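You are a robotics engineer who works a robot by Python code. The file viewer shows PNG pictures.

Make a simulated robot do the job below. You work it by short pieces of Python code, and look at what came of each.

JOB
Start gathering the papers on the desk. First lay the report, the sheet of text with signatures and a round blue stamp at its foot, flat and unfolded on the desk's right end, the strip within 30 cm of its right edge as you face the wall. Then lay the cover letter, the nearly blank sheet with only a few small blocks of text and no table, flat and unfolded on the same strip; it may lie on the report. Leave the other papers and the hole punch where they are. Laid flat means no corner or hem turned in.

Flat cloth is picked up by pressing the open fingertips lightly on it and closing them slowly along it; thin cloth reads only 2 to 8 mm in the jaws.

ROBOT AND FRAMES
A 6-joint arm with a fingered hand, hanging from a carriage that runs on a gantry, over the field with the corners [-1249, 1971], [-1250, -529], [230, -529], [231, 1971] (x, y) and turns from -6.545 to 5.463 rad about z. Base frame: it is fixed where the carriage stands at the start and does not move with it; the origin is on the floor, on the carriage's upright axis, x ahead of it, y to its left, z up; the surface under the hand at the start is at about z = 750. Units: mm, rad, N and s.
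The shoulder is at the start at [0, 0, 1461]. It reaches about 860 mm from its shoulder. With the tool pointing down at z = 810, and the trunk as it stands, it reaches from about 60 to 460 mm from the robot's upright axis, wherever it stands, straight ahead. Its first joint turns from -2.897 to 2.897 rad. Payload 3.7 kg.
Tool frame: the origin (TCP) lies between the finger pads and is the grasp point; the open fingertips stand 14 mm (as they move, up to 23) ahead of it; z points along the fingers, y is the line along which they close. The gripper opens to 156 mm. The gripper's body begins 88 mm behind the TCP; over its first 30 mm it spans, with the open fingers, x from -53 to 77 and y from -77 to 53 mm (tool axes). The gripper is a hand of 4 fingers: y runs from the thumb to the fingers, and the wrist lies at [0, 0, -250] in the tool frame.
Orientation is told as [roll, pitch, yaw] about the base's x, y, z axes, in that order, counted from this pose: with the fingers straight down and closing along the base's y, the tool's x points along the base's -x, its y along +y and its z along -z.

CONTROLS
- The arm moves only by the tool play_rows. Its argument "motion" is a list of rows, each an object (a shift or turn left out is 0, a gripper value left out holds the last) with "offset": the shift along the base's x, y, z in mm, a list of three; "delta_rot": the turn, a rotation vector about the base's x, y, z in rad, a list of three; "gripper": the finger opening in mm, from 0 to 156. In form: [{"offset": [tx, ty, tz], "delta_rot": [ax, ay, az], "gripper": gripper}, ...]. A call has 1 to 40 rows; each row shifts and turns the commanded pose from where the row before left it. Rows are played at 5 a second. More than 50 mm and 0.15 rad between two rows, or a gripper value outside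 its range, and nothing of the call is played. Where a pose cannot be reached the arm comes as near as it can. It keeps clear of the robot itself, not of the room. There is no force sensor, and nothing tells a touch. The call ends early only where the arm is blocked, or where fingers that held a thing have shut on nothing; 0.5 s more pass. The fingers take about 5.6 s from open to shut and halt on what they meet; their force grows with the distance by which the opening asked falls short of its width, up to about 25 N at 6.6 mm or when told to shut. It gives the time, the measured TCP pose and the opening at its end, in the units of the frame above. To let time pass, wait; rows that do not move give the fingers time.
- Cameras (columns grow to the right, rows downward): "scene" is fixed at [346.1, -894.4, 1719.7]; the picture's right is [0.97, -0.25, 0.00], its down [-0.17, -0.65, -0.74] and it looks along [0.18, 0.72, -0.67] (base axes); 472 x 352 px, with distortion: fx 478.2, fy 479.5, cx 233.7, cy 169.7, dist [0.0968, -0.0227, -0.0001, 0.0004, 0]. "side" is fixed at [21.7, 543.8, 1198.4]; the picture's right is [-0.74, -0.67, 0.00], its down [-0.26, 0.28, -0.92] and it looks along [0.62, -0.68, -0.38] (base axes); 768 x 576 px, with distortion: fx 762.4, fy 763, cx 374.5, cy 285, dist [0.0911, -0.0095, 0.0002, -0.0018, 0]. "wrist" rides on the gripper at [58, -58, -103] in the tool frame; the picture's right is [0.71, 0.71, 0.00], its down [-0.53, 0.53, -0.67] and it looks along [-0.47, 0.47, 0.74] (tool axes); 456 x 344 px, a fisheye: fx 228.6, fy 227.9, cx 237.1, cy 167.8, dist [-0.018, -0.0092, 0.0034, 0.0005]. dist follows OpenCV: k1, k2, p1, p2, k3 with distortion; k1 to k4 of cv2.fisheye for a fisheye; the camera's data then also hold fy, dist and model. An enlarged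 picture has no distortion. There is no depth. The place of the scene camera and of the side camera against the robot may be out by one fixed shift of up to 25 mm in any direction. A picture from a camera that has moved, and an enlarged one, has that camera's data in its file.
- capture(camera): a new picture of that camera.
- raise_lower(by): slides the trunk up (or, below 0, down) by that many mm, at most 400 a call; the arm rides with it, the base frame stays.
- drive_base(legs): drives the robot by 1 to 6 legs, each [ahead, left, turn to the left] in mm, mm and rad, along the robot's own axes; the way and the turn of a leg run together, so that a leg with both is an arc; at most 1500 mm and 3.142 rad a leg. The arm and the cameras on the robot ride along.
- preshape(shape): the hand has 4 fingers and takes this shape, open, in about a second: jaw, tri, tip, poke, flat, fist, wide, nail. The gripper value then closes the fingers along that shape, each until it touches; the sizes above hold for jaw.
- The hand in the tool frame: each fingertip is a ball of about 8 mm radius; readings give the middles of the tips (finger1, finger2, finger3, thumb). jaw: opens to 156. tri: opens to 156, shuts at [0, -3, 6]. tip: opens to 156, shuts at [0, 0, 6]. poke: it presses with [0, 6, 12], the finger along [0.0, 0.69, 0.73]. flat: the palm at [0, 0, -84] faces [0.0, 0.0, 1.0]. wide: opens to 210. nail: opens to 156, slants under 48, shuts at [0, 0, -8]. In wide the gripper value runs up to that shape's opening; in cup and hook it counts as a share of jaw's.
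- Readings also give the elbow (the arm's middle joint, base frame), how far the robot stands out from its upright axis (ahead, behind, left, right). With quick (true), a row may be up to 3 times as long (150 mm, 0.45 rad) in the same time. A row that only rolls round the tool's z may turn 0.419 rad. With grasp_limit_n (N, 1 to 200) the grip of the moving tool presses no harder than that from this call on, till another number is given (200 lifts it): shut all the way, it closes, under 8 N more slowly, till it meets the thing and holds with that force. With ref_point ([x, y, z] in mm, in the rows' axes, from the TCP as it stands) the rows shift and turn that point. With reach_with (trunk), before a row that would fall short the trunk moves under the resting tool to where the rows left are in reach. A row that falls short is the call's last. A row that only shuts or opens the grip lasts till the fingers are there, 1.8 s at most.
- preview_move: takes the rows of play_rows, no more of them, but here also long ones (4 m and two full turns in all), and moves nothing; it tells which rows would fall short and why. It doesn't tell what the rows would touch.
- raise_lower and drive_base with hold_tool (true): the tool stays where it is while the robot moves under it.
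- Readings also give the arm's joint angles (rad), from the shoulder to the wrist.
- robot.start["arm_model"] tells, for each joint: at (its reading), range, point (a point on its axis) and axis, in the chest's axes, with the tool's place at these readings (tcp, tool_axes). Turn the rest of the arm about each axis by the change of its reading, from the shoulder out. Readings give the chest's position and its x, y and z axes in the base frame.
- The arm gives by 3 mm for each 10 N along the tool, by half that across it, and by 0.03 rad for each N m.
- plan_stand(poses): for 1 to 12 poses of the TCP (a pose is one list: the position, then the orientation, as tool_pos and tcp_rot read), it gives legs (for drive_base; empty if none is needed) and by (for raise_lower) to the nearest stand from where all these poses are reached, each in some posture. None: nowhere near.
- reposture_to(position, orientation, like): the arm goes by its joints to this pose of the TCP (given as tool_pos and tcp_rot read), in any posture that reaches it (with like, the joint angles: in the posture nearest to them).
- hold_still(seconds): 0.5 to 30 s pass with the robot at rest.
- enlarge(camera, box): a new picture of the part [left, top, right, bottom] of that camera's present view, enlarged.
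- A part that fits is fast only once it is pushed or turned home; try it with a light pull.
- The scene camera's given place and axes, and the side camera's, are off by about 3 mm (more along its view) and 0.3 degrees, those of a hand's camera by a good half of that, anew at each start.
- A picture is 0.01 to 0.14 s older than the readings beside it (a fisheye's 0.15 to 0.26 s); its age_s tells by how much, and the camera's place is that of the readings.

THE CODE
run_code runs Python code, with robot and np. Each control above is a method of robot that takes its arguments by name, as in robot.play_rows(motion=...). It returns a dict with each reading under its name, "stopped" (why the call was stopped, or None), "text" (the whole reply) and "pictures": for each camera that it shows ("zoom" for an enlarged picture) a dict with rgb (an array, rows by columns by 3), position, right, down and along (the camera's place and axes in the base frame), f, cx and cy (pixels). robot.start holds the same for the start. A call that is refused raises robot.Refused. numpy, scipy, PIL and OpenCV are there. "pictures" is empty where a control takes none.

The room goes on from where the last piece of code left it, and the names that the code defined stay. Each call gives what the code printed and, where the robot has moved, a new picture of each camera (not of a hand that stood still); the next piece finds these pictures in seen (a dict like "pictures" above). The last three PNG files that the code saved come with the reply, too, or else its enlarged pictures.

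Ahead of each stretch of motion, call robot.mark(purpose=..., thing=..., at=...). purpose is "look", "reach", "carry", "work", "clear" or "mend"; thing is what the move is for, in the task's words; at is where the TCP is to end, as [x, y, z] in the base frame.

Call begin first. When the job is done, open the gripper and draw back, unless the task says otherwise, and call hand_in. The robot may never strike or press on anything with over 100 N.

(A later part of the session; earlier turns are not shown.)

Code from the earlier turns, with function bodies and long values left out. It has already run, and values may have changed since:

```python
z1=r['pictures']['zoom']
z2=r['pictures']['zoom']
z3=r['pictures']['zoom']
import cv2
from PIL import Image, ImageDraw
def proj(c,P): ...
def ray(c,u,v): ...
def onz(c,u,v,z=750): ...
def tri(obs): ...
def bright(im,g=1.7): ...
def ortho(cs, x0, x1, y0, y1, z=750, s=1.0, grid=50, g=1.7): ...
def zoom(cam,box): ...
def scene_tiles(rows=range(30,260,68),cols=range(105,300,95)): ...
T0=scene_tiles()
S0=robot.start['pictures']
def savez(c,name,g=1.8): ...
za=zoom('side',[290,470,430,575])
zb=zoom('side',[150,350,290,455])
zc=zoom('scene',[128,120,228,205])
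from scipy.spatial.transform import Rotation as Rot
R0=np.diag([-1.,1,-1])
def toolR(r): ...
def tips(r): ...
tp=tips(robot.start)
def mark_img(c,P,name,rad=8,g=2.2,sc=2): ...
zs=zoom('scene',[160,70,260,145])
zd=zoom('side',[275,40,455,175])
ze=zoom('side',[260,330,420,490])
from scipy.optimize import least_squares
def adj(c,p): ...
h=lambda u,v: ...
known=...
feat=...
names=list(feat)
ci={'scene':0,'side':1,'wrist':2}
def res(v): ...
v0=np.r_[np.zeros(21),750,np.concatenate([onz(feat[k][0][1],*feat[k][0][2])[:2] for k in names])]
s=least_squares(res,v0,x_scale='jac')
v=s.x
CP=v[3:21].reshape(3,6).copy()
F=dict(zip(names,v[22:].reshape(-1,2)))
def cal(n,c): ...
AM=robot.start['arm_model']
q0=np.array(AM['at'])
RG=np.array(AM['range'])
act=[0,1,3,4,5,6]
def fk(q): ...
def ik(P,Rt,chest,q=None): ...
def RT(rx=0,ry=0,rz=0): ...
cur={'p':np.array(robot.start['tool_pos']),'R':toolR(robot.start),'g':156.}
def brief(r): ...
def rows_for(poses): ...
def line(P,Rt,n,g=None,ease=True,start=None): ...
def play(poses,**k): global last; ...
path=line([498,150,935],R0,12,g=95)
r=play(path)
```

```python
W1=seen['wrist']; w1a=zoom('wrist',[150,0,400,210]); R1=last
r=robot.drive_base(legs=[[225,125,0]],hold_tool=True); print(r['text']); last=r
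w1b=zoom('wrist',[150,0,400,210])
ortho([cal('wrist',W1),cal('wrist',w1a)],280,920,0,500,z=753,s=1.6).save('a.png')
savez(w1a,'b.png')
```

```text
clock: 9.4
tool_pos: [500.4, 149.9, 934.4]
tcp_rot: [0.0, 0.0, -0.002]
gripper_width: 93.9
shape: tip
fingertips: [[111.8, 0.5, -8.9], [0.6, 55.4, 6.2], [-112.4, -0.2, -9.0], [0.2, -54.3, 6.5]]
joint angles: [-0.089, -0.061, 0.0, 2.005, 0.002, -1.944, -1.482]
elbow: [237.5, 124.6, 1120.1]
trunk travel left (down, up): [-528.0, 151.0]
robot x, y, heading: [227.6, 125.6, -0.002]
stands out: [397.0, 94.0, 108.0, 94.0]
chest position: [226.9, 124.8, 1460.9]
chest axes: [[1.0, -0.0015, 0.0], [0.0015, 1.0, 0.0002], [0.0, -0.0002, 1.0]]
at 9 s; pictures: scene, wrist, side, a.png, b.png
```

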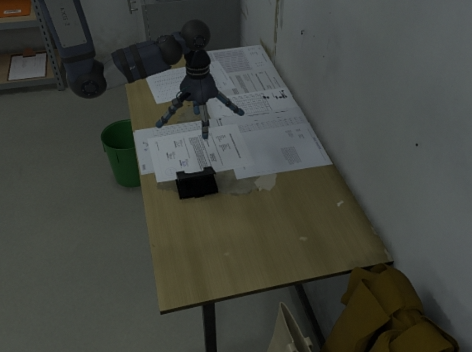

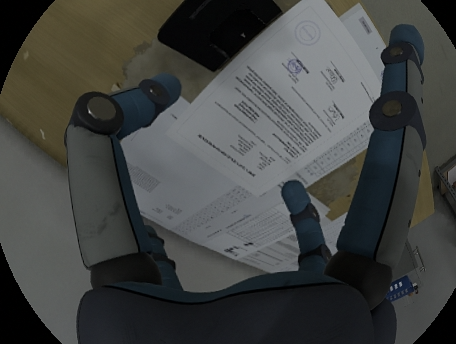

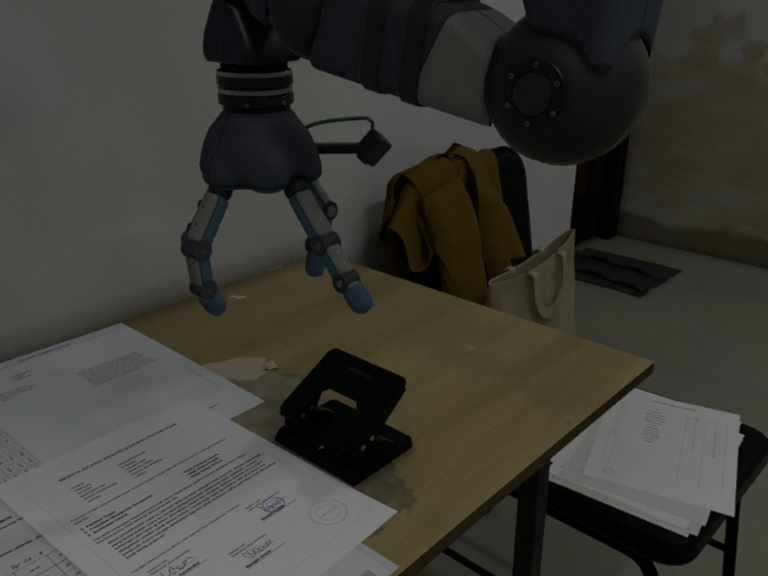

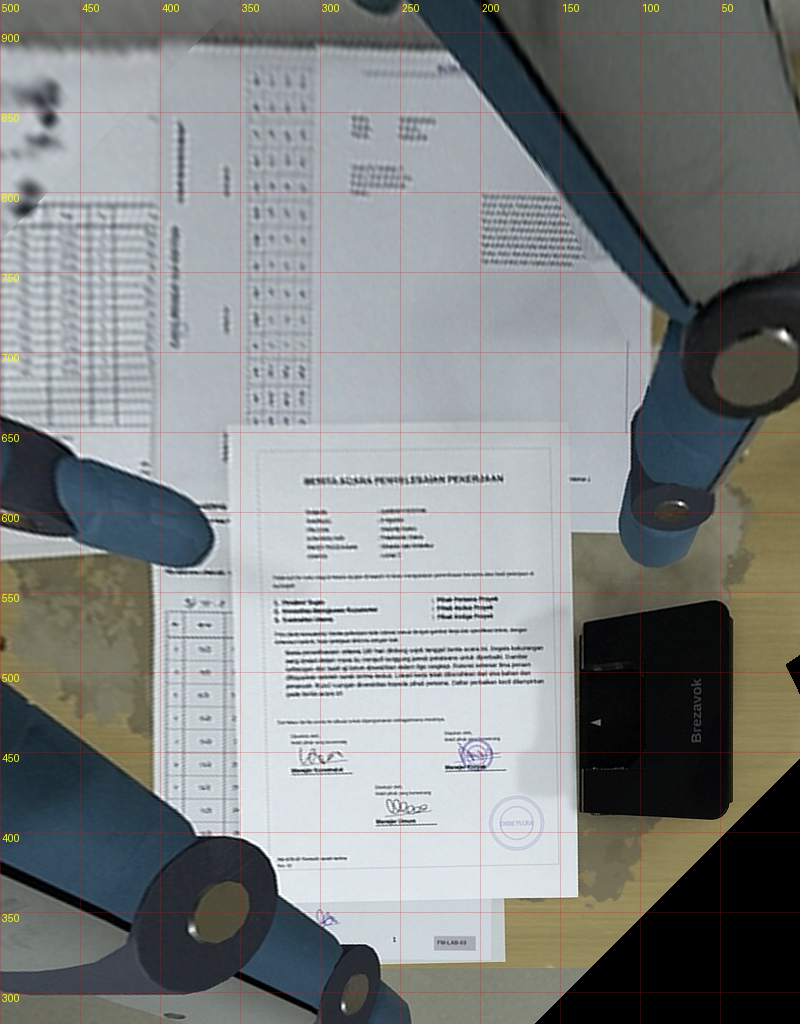

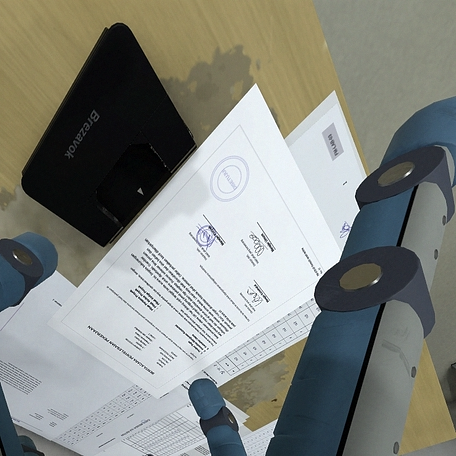

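```python
cur['p']=np.array(last['tool_pos']); cur['R']=toolR(last)
from scipy.ndimage import map_coordinates, gaussian_filter1d
def zoom_at(cam,P,w,base=None):
    c=cal(cam,base or seen[cam]); u,v=proj(c,np.array(P,float)); H,W=c['rgb'].shape[:2]; hh=w*H/W if cam!='wrist' else w
    l=np.clip(u-w/2,0,W-w); t=np.clip(v-hh/2,0,H-hh)
    return cal(cam,zoom(cam,[l,t,l+w,t+hh]))
def strip(cs,A,B,wd=6,z=753,sa=3,sn=30):
    A=np.array(A,float);B=np.array(B,float);L=np.linalg.norm(B-A);e=(B-A)/L;n=np.array([-e[1],e[0]])
    t,s=np.meshgrid(np.arange(-wd,wd,1/sn),np.arange(-10,L+10,1/sa),indexing='ij')
    P=np.stack([A[0]+s*e[0]+t*n[0],A[1]+s*e[1]+t*n[1],np.full_like(s,z)],-1)
    out=np.zeros(s.shape+(3,));cnt=np.zeros(s.shape)
    for c in cs:
        uv=proj(c,P).astype(np.float32); im=cv2.remap(c['rgb'],uv[...,0],uv[...,1],cv2.INTER_LINEAR); hh,w=c['rgb'].shape[:2]
        m=(uv[...,0]>1)&(uv[...,0]<w-2)&(uv[...,1]>1)&(uv[...,1]<hh-2); out[m]+=im[m];cnt[m]+=1
    return (out/np.maximum(cnt,1)[...,None])
cs=[zoom_at('side',[x,145,753],128) for x in (390,470,550,630)]+[zoom_at('side',[650,y,753],128) for y in (220,310)]
a=strip(cs,F['rBR'],F['rTR'],wd=4); b=strip(cs,F['rBR']+[0,14],F['rTR']+[0,14],wd=4); c_=strip(cs,F['rTR']-[15,0],F['rTL']-[15,0],wd=5)
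Image.fromarray(bright(np.vstack([a,b,c_]),1.8)).save('a.png')
I=np.array(ortho([cal('side',z2)],340,680,120,370,z=753,s=3,grid=0,g=1)).astype(float).mean(2)
I=cv2.medianBlur(I.astype(np.uint8),9).astype(float); m=np.median(I)
Image.fromarray(np.clip((I-m)*10+128,0,255).astype(np.uint8)).save('b.png')
```

```text
Traceback (most recent call last):
  File "code10", line 19, in <module>
    Image.fromarray(bright(np.vstack([a,b,c_]),1.8)).save('a.png')
                           ~~~~~~~~~^^^^^^^^^^
ValueError: all the input array dimensions except for the concatenation axis must match exactly, but along dimension 1, the array at index 0 has size 940 and the array at index 2 has size 689
at 9 s; pictures: 045_zoom.png, 046_zoom.png, 047_zoom.png
```

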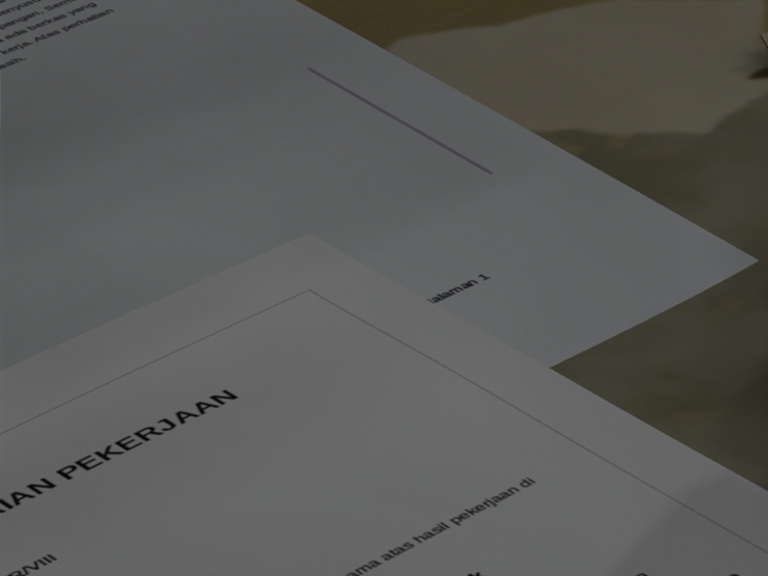

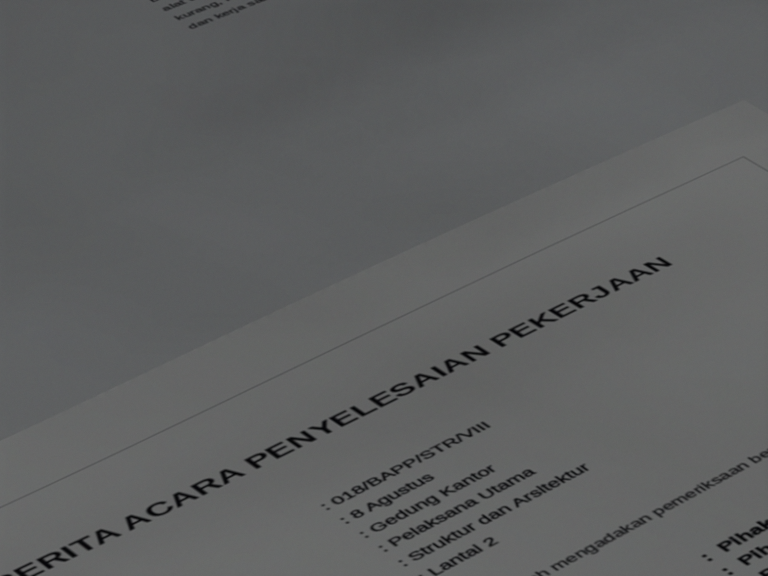

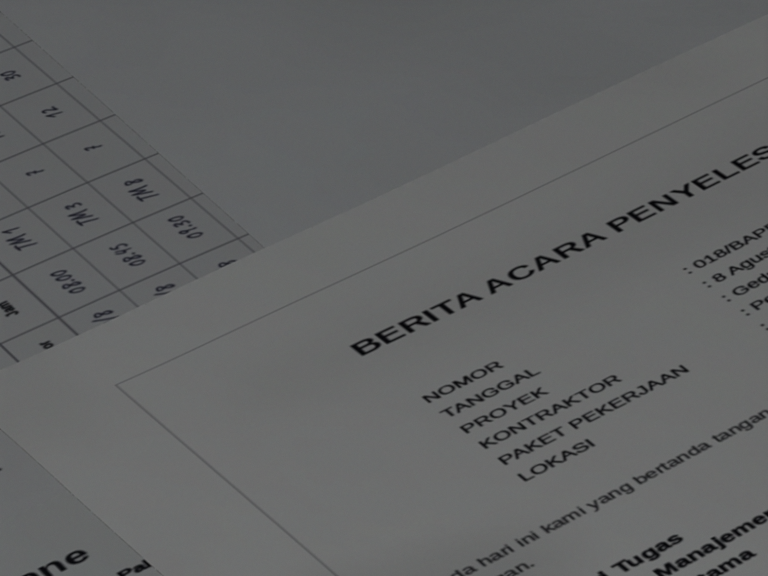

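```python
c2=np.zeros((c_.shape[0],a.shape[1],3)); c2[:,:c_.shape[1]]=c_
Image.fromarray(bright(np.vstack([a,b,c2]),1.8)).save('a.png')
I=np.array(ortho([cal('side',z2)],340,680,120,370,z=753,s=3,grid=0,g=1)).astype(float).mean(2)
I=cv2.medianBlur(I.astype(np.uint8),9).astype(float); m=np.median(I)
Image.fromarray(np.clip((I-m)*10+128,0,255).astype(np.uint8)).save('b.png')
```

```text
at 9 s; pictures: a.png, b.png
```

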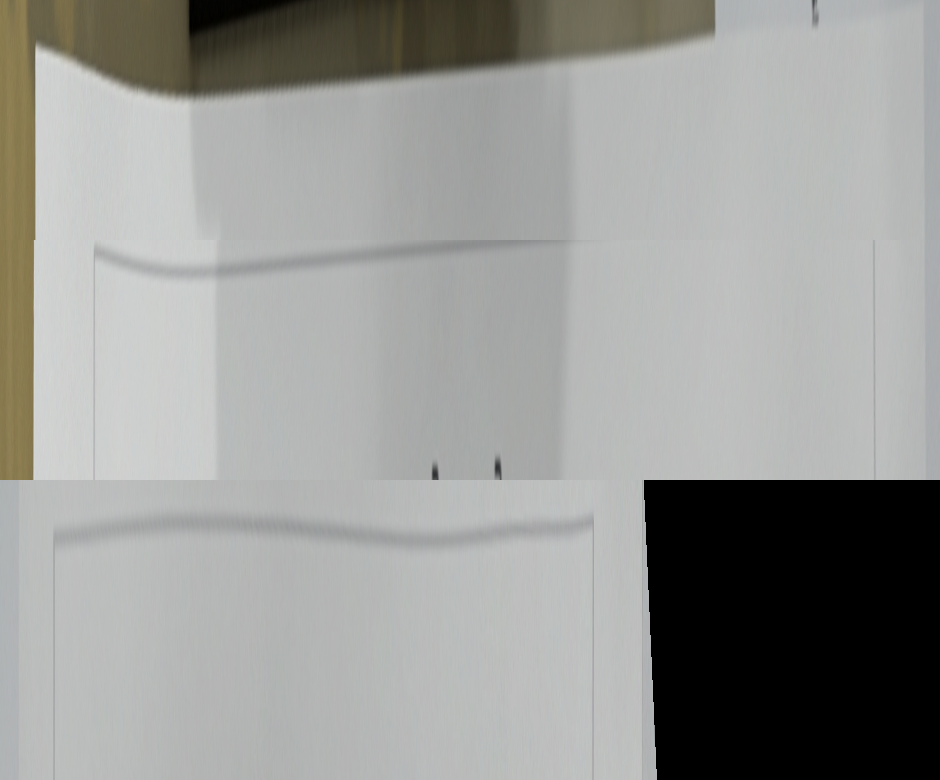

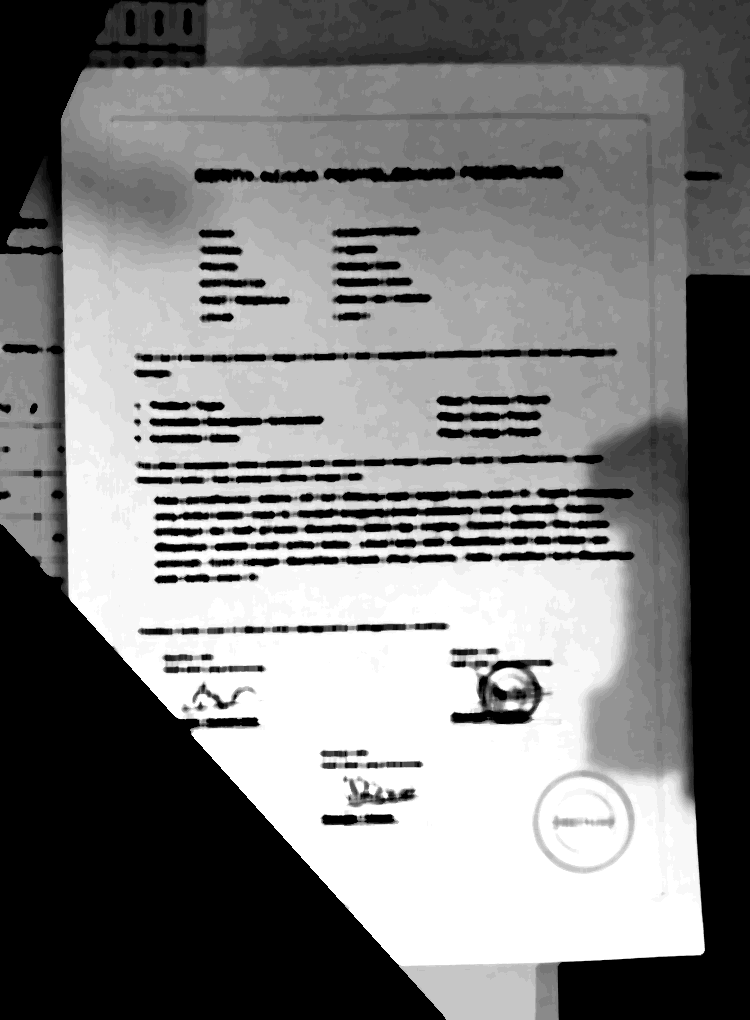

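```python
def bez(ctrl,n,Rt=None,g=None,ease=True,start=None):
    p0,Ra,g0=start or (cur['p'],cur['R'],cur['g']); Rt=Ra if Rt is None else Rt
    C=np.array([p0]+[np.array(c,float) for c in ctrl]); rv=Rot.from_matrix(Rt@Ra.T).as_rotvec(); out=[]
    for i in range(1,n+1):
        t=i/n; s=(3*t*t-2*t**3) if ease else t; Q=C.copy()
        while len(Q)>1: Q=Q[:-1]*(1-s)+Q[1:]*s
        out.append((Q[0],Rot.from_rotvec(rv*s).as_matrix()@Ra,g))
    return out
Rg=RT(rz=0.022)
path=bez([[507,298,870],[507,298,772]],12,Rg,g=76)
print(robot.preview_move(motion=rows_for(path))['text'])
r=play(path)
tp=tips(r); print(tp)
c1=zoom_at('side',[507,298,765],200); mark_img(c1,tp,'a.png',sc=1,g=1.8)
c2=zoom_at('scene',[507,298,765],100); mark_img(c2,tp,'b.png',sc=2,g=1.8)
w2=cal('wrist',zoom('wrist',[100,0,400,300])); W2=cal('wrist',robot.capture(camera='wrist')['pictures']['wrist'])
ortho([W2,w2],340,700,120,430,z=753,s=2.5).save('c.png')
```

```text
every row is in reach
fingertips at the last pose, as now bent (base frame): [[395.0, 294.0, 781.0], [506.0, 352.0, 766.0], [619.0, 299.0, 781.0], [508.0, 242.0, 766.0]]
{'stopped': None, 'clock': 12.2, 'tool_pos': [507.0, 296.5, 771.7], 'tcp_rot': [-0.002, 0.002, 0.025], 'gripper_width': 76.3, 'fingertips': [[115.7, -0.1, -10.4], [0.1, 45.8, 5.8], [-115.7, 0.1, -10.8], [0.3, -46.4, 5.4]], 'joint angles': [-0.555, 0.148, 0.0, 1.138, 0.0, -1.292, -1.044], 'chest position': [226.9, 124.6, 1460.9]}
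[[391.359 293.529 782.332]
 [505.744 342.271 765.809]
 [622.682 299.514 782.268]
 [507.85  250.096 766.393]]
at 12 s; pictures: scene, wrist, side, a.png, b.png, c.png
```

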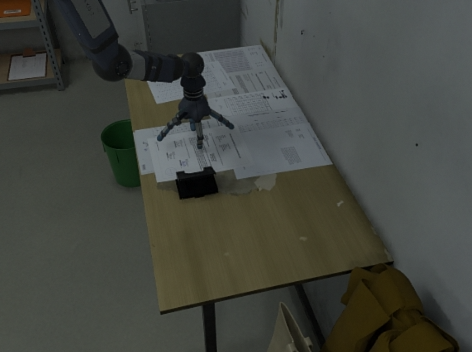

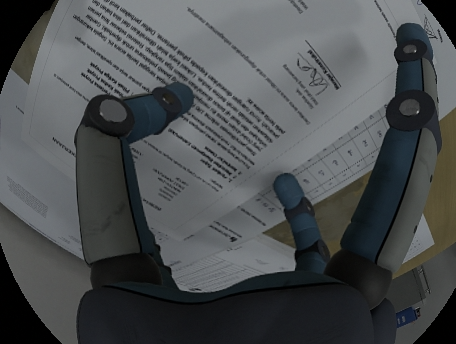

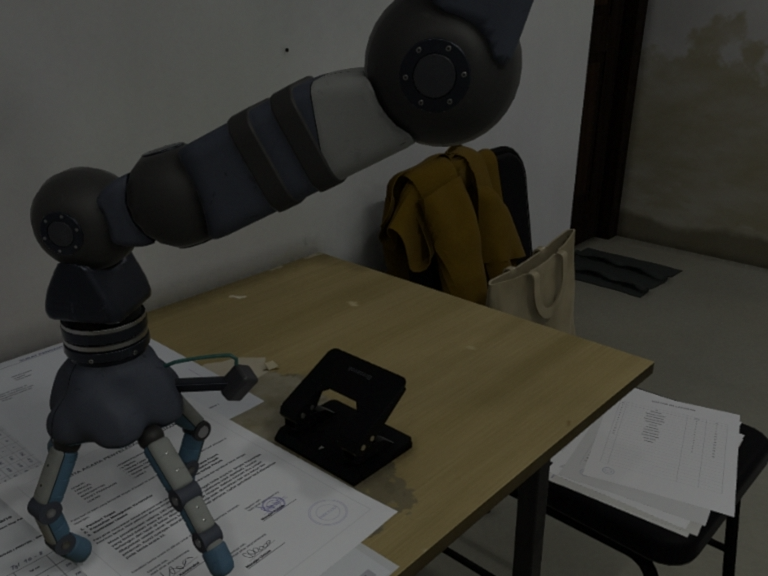

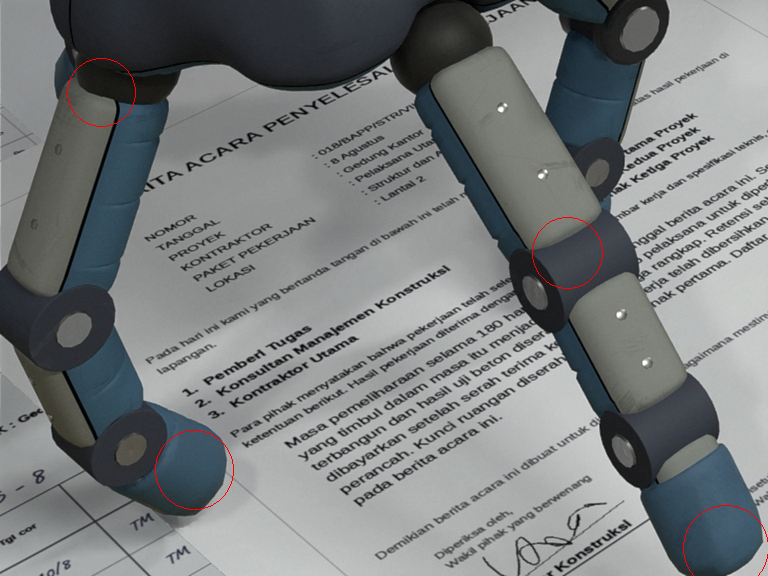

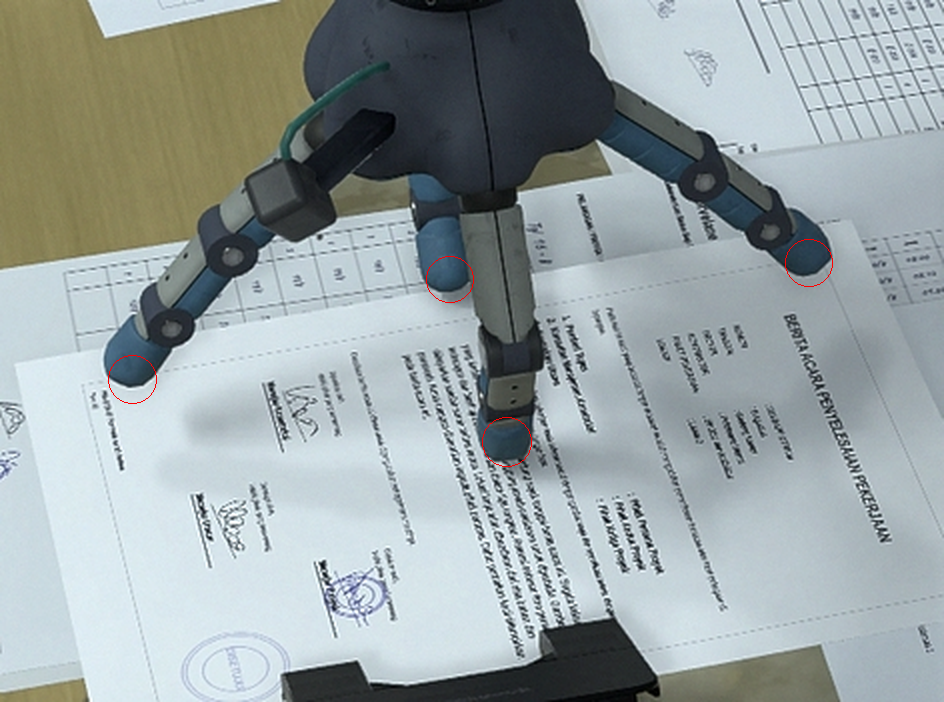

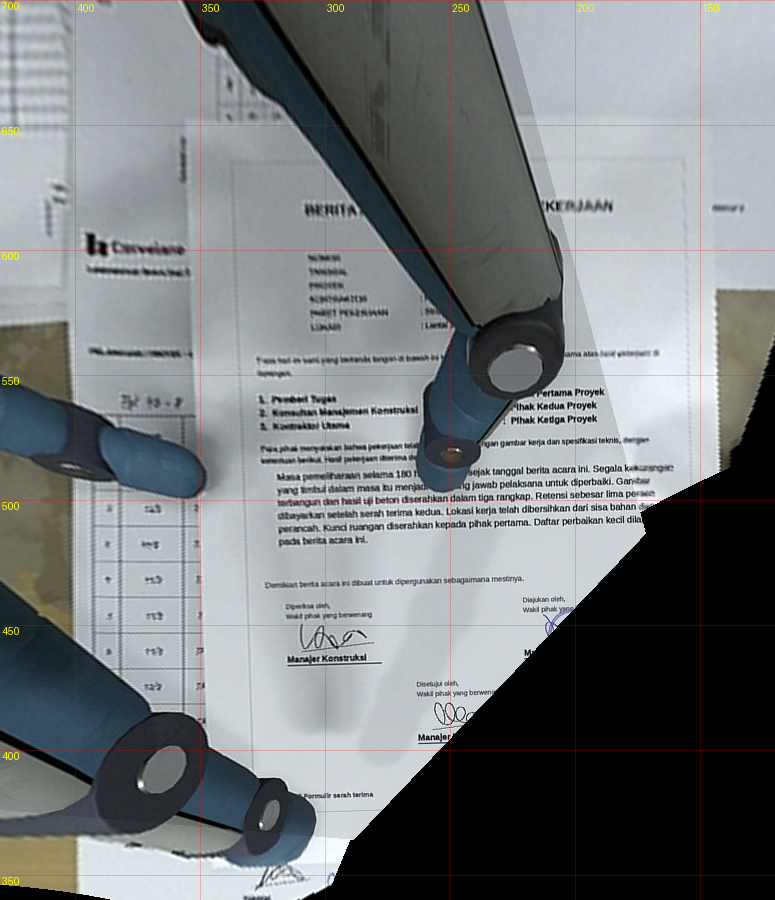

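```python
def cap(n): return robot.capture(camera=n)['pictures'][n]
bx=[10,470,138,566]
pre=zoom('side',bx)
r=play(line([507,296,765],Rg,3,ease=False))
post=zoom('side',bx)
print(tips(r))
Image.fromarray(bright(np.hstack([pre['rgb'],post['rgb']]),1.9)).save('a.png')
def track(a,b,box):
    l,t,r_,bt=box; A=cv2.cvtColor(a['rgb'],cv2.COLOR_RGB2GRAY);B=cv2.cvtColor(b['rgb'],cv2.COLOR_RGB2GRAY)
    m=cv2.matchTemplate(B,A[t:bt,l:r_],cv2.TM_CCOEFF_NORMED); _,mx,_,loc=cv2.minMaxLoc(m); return loc[0]-l,loc[1]-t,round(mx,2)
print('expected',proj(cal('side',pre),tips(r)[1])-proj(cal('side',pre),tp[1]))
```

```text
{'stopped': None, 'clock': 13.0, 'tool_pos': [507.4, 295.7, 765.3], 'tcp_rot': [0.0, 0.002, 0.025], 'gripper_width': 76.3, 'fingertips': [[115.7, -0.1, -10.4], [0.1, 45.8, 5.8], [-115.7, 0.1, -10.8], [0.3, -46.4, 5.4]], 'joint angles': [-0.546, 0.155, 0.0, 1.103, -0.003, -1.26, -1.047], 'chest position': [227.0, 124.7, 1460.9]}
[[391.76  292.708 775.931]
 [506.144 341.483 759.5  ]
 [623.083 298.693 775.869]
 [508.249 249.307 759.901]]
expected [11.086 33.581]
at 13 s; pictures: scene, wrist, side, a.png
```

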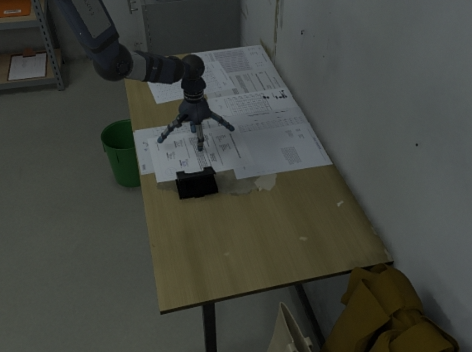

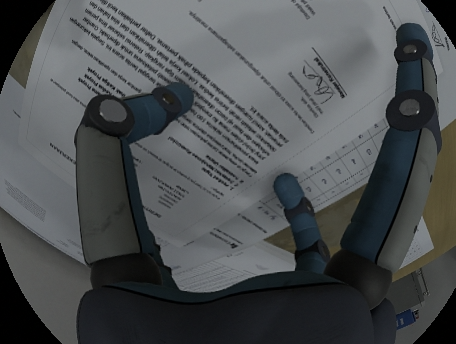

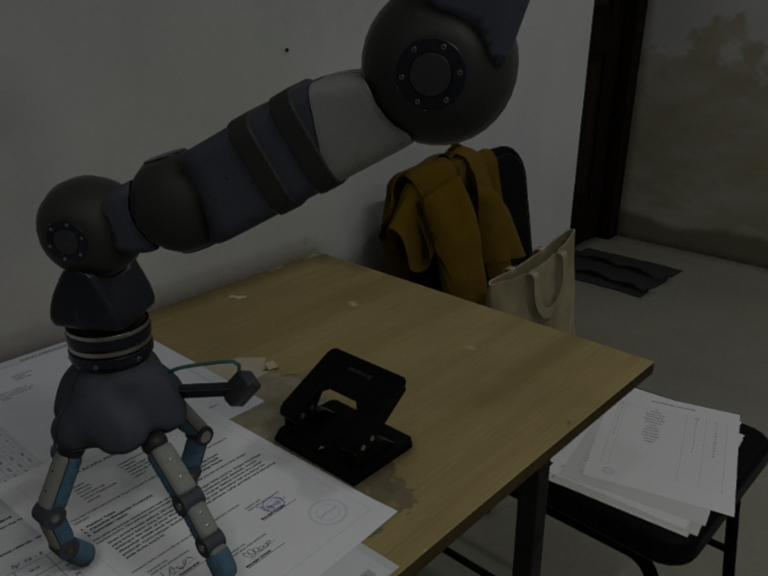

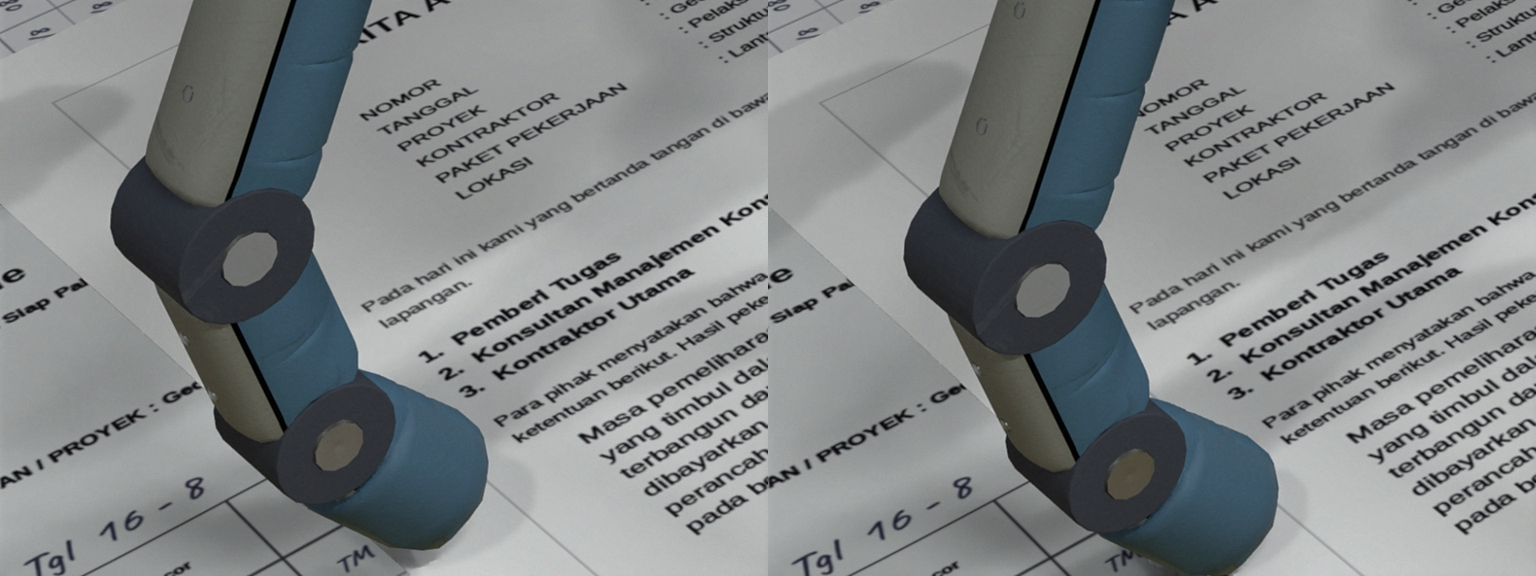

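```python
tp=tips(last)
c1=zoom('side',[30,516,110,576]); savez(c1,'a.png',1.9)
c2=zoom('wrist',[240,150,330,240]); c3=zoom('wrist',[135,60,225,150])
Image.fromarray(bright(np.hstack([c3['rgb'],c2['rgb']]),1.9)).save('b.png')
c4=zoom_at('scene',[507,298,760],50); mark_img(c4,[],'c.png',sc=2,g=1.8)
```

```text
at 13 s; pictures: a.png, b.png, c.png
```

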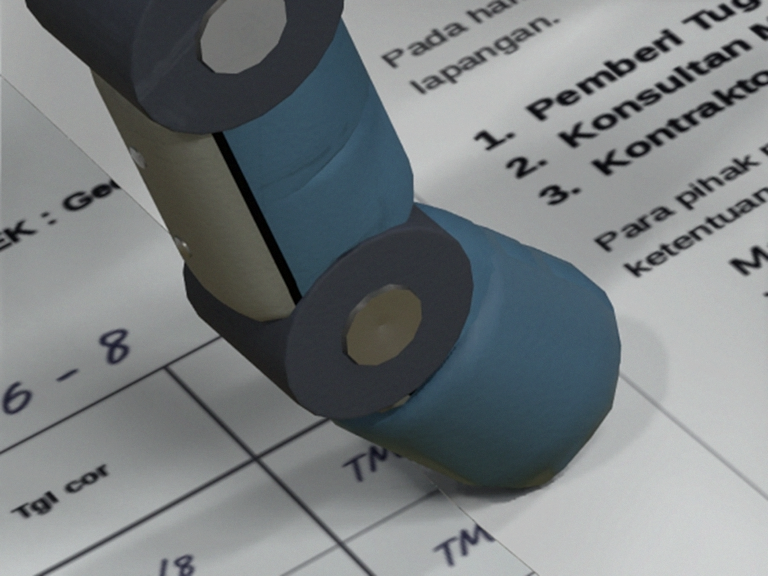

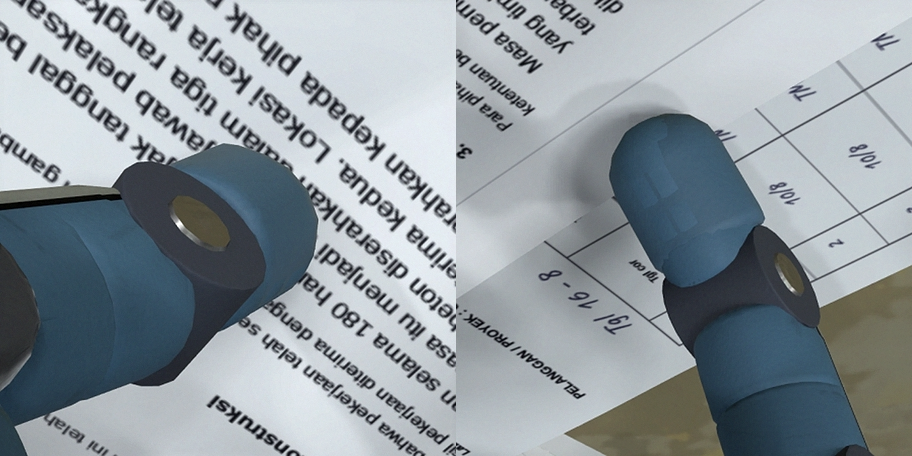

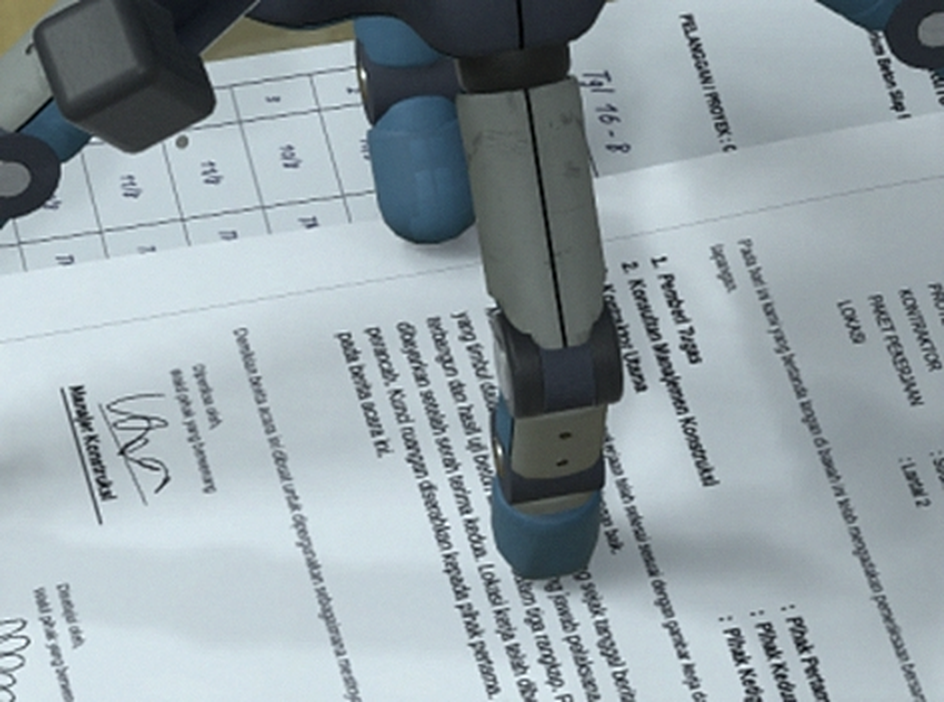

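```python
pre=c1; prew=c2
r=play([([507,294,764.6],Rg,None),([507,294,763.5],Rg,None)])
c1=zoom('side',[30,516,110,576]); c2=zoom('wrist',[240,150,330,240])
print(tips(r), track(pre,c1,[330,270,440,380]), track(pre,c1,[590,130,760,260]), track(pre,c1,[0,450,130,530]))
print('wrist finger',track(prew,c2,[290,220,370,330]))
Image.fromarray(bright(np.hstack([pre['rgb'],c1['rgb']]),1.9)).save('a.png')
```

```text
{'stopped': None, 'clock': 13.6, 'tool_pos': [506.8, 293.2, 764.5], 'tcp_rot': [0.0, 0.002, 0.025], 'gripper_width': 76.7, 'fingertips': [[115.7, -0.1, -10.4], [0.1, 45.8, 5.8], [-115.7, 0.1, -10.8], [0.3, -46.4, 5.4]], 'joint angles': [-0.539, 0.15, 0.0, 1.108, -0.009, -1.26, -1.049], 'chest position': [227.0, 124.8, 1460.9]}
[[391.16  290.208 775.131]
 [505.544 338.983 758.7  ]
 [622.483 296.193 775.069]
 [507.649 246.807 759.101]] (11, -7, 0.99) (6, -2, 0.99) (6, -3, 1.0)
wrist finger (4, 4, 0.97)
at 14 s; pictures: scene, wrist, side, a.png
```

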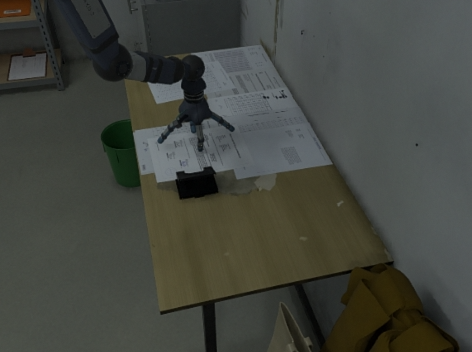

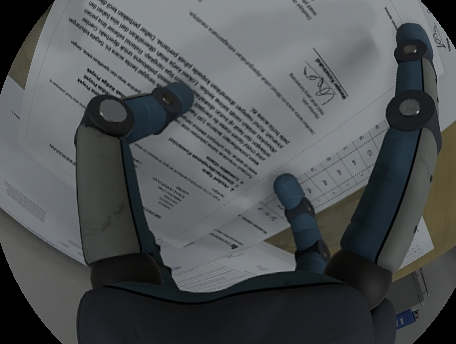

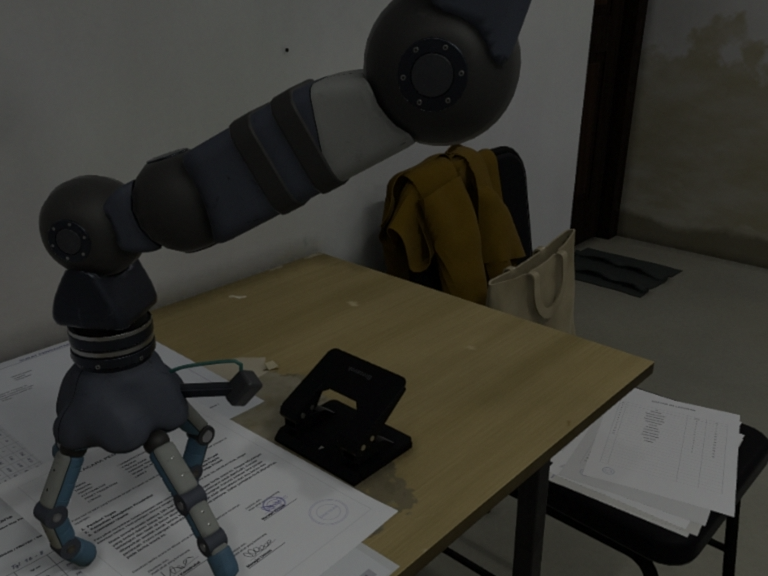

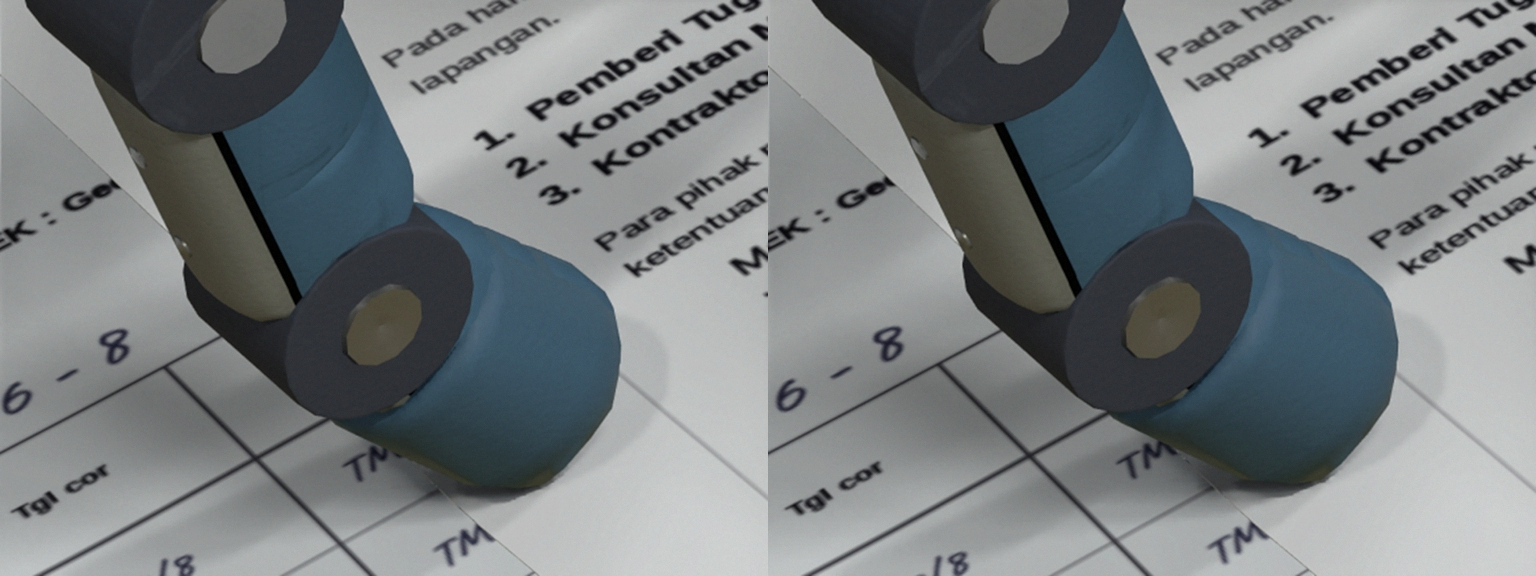

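```python
za2=zoom('side',[290,470,430,575])
print('punch',track(za,za2,[300,10,440,100]),'stain',track(za,za2,[520,120,700,200]),'stamp',track(za,za2,[100,160,320,310]),'under',track(za,za2,[380,520,490,574]),'under2',track(za,za2,[550,495,610,555]))
pre=c1
P=cur['p']
r=play([(P,Rg,g) for g in (72,68,64,60,60)])
c1=zoom('side',[30,516,110,576])
print('under',track(pre,c1,[0,450,130,530]))
Image.fromarray(bright(np.hstack([pre['rgb'],c1['rgb']]),1.9)).save('a.png')
savez(zoom('side',[0,300,420,576]),'b.png')
mark_img(zoom('scene',[128,100,268,205]),[],'c.png',sc=2,g=1.8)
```

```text
punch (2, -2, 0.99) stain (2, -2, 0.96) stamp (3, -2, 0.97) under (3, -2, 0.99) under2 (2, -2, 0.99)
clock: 17.0
tool_pos: [506.3, 291.8, 764.3]
tcp_rot: [-0.002, -0.001, 0.022]
gripper_width: 38.9
shape: tip
fingertips: [[104.6, 0.6, -2.9], [-0.2, -4.9, -7.7], [-104.5, -0.6, -1.8], [0.5, -34.3, 4.0]]
joint angles: [-0.545, 0.15, 0.0, 1.103, 0.005, -1.255, -1.056]
elbow: [302.5, 169.8, 1129.6]
joints allow a turn about the tool's z of: [4.014, -1.92]
trunk travel left (down, up): [-528.0, 151.0]
robot x, y, heading: [227.6, 125.5, -0.002]
stands out: [395.0, 94.0, 222.0, 94.0]
chest position: [226.8, 124.5, 1460.7]
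chest axes: [[1.0, -0.0015, -0.0001], [0.0015, 1.0, -0.0001], [0.0001, 0.0001, 1.0]]
stopped in row 4: the held thing left the tool; the commanded pose is now the measured one
under (48, 29, 0.93)
at 18 s; pictures: scene, wrist, side, a.png, b.png, c.png
```

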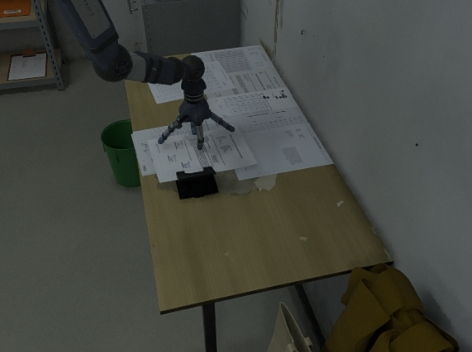

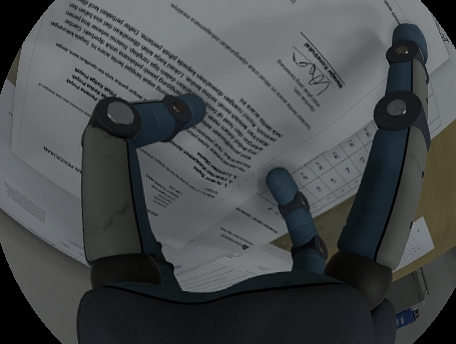

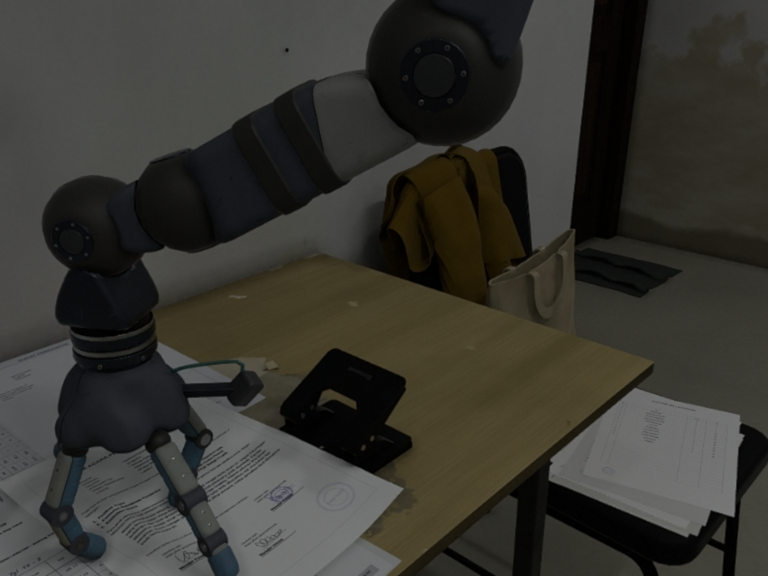

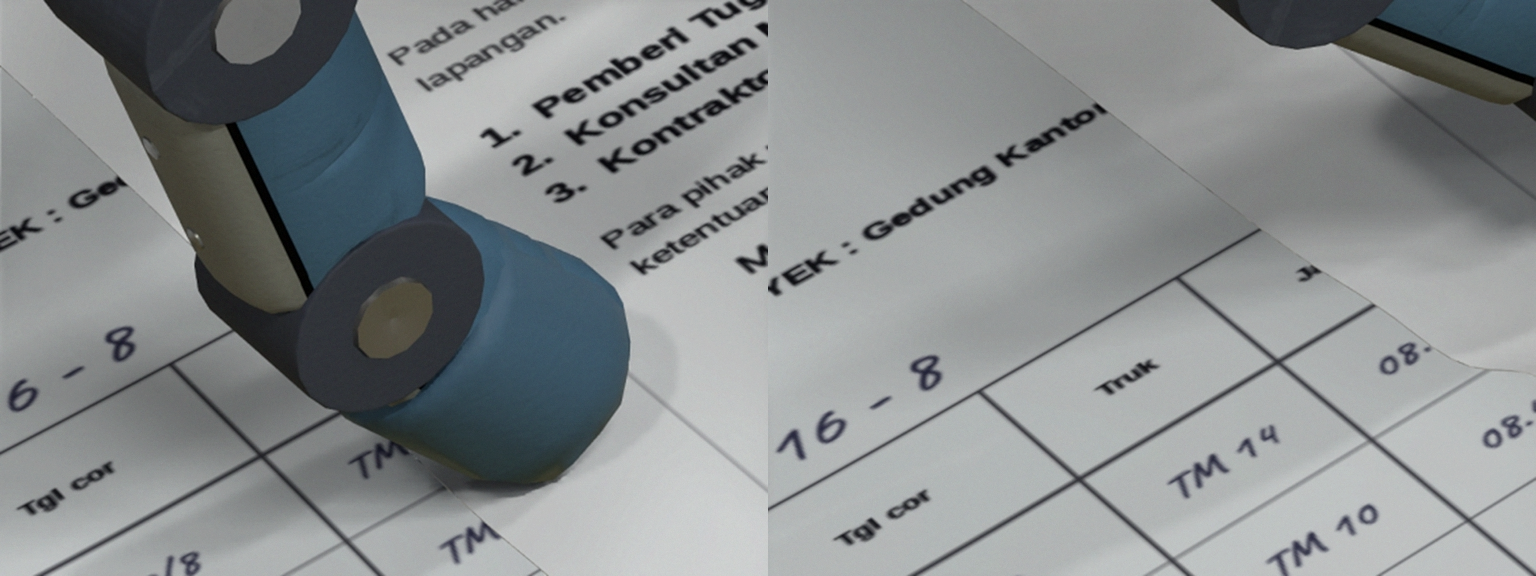

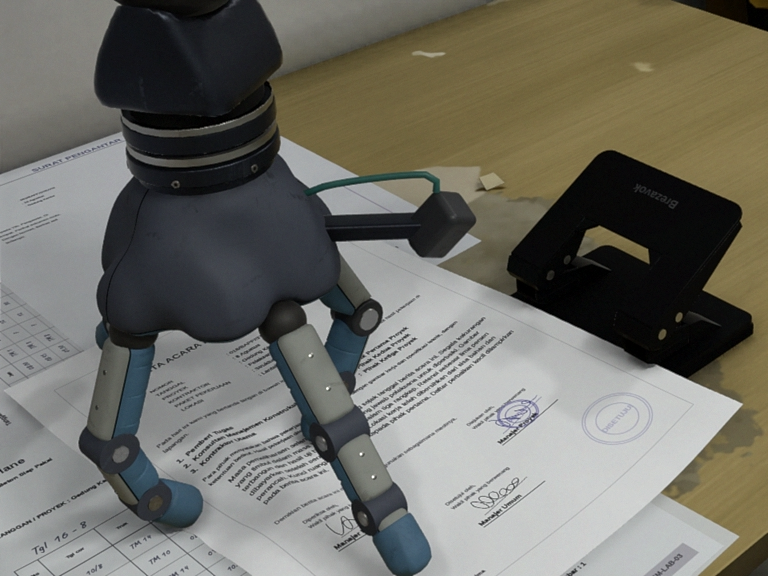

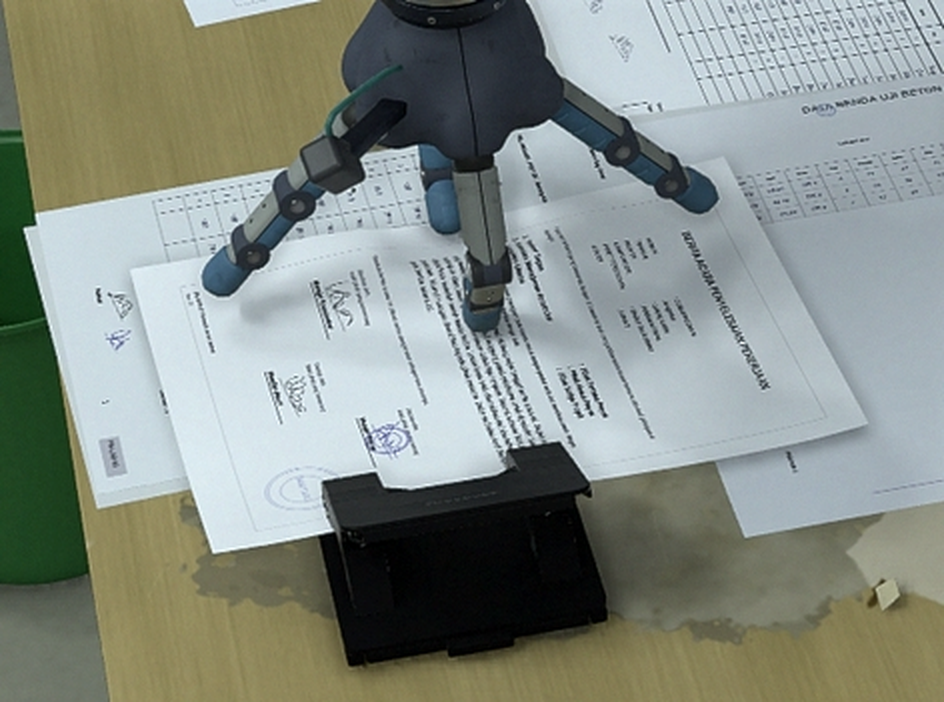

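```python
r=robot.capture(camera='wrist'); print(r['text']); W3=cal('wrist',r['pictures']['wrist'])
print(robot.preview_move(motion=[{'offset':[0,0,0]}])['text'])
T1=[cal('scene',zoom('scene',b)) for b in ([125,110,235,192],[225,110,335,192],[125,150,235,232])]
I1=ortho(T1,290,900,20,440,z=752,s=1.6); I0=ortho([cal('scene',c) for c in T0],290,900,20,440,z=752,s=1.6)
Image.fromarray(np.hstack([np.array(I0),np.array(I1)])).save('a.png')
savez(zoom('side',[200,380,440,560]),'b.png',2.0)
mark_img(zoom('wrist',[90,0,390,300]),[],'c.png',sc=2,g=1.7)
```

```text
taken
every row is in reach
fingertips at the last pose, as now bent (base frame): [[392.0, 290.0, 775.0], [506.0, 332.0, 758.0], [622.0, 295.0, 775.0], [508.0, 256.0, 758.0]]
at 18 s; pictures: scene, wrist, side, a.png, b.png, c.png
```

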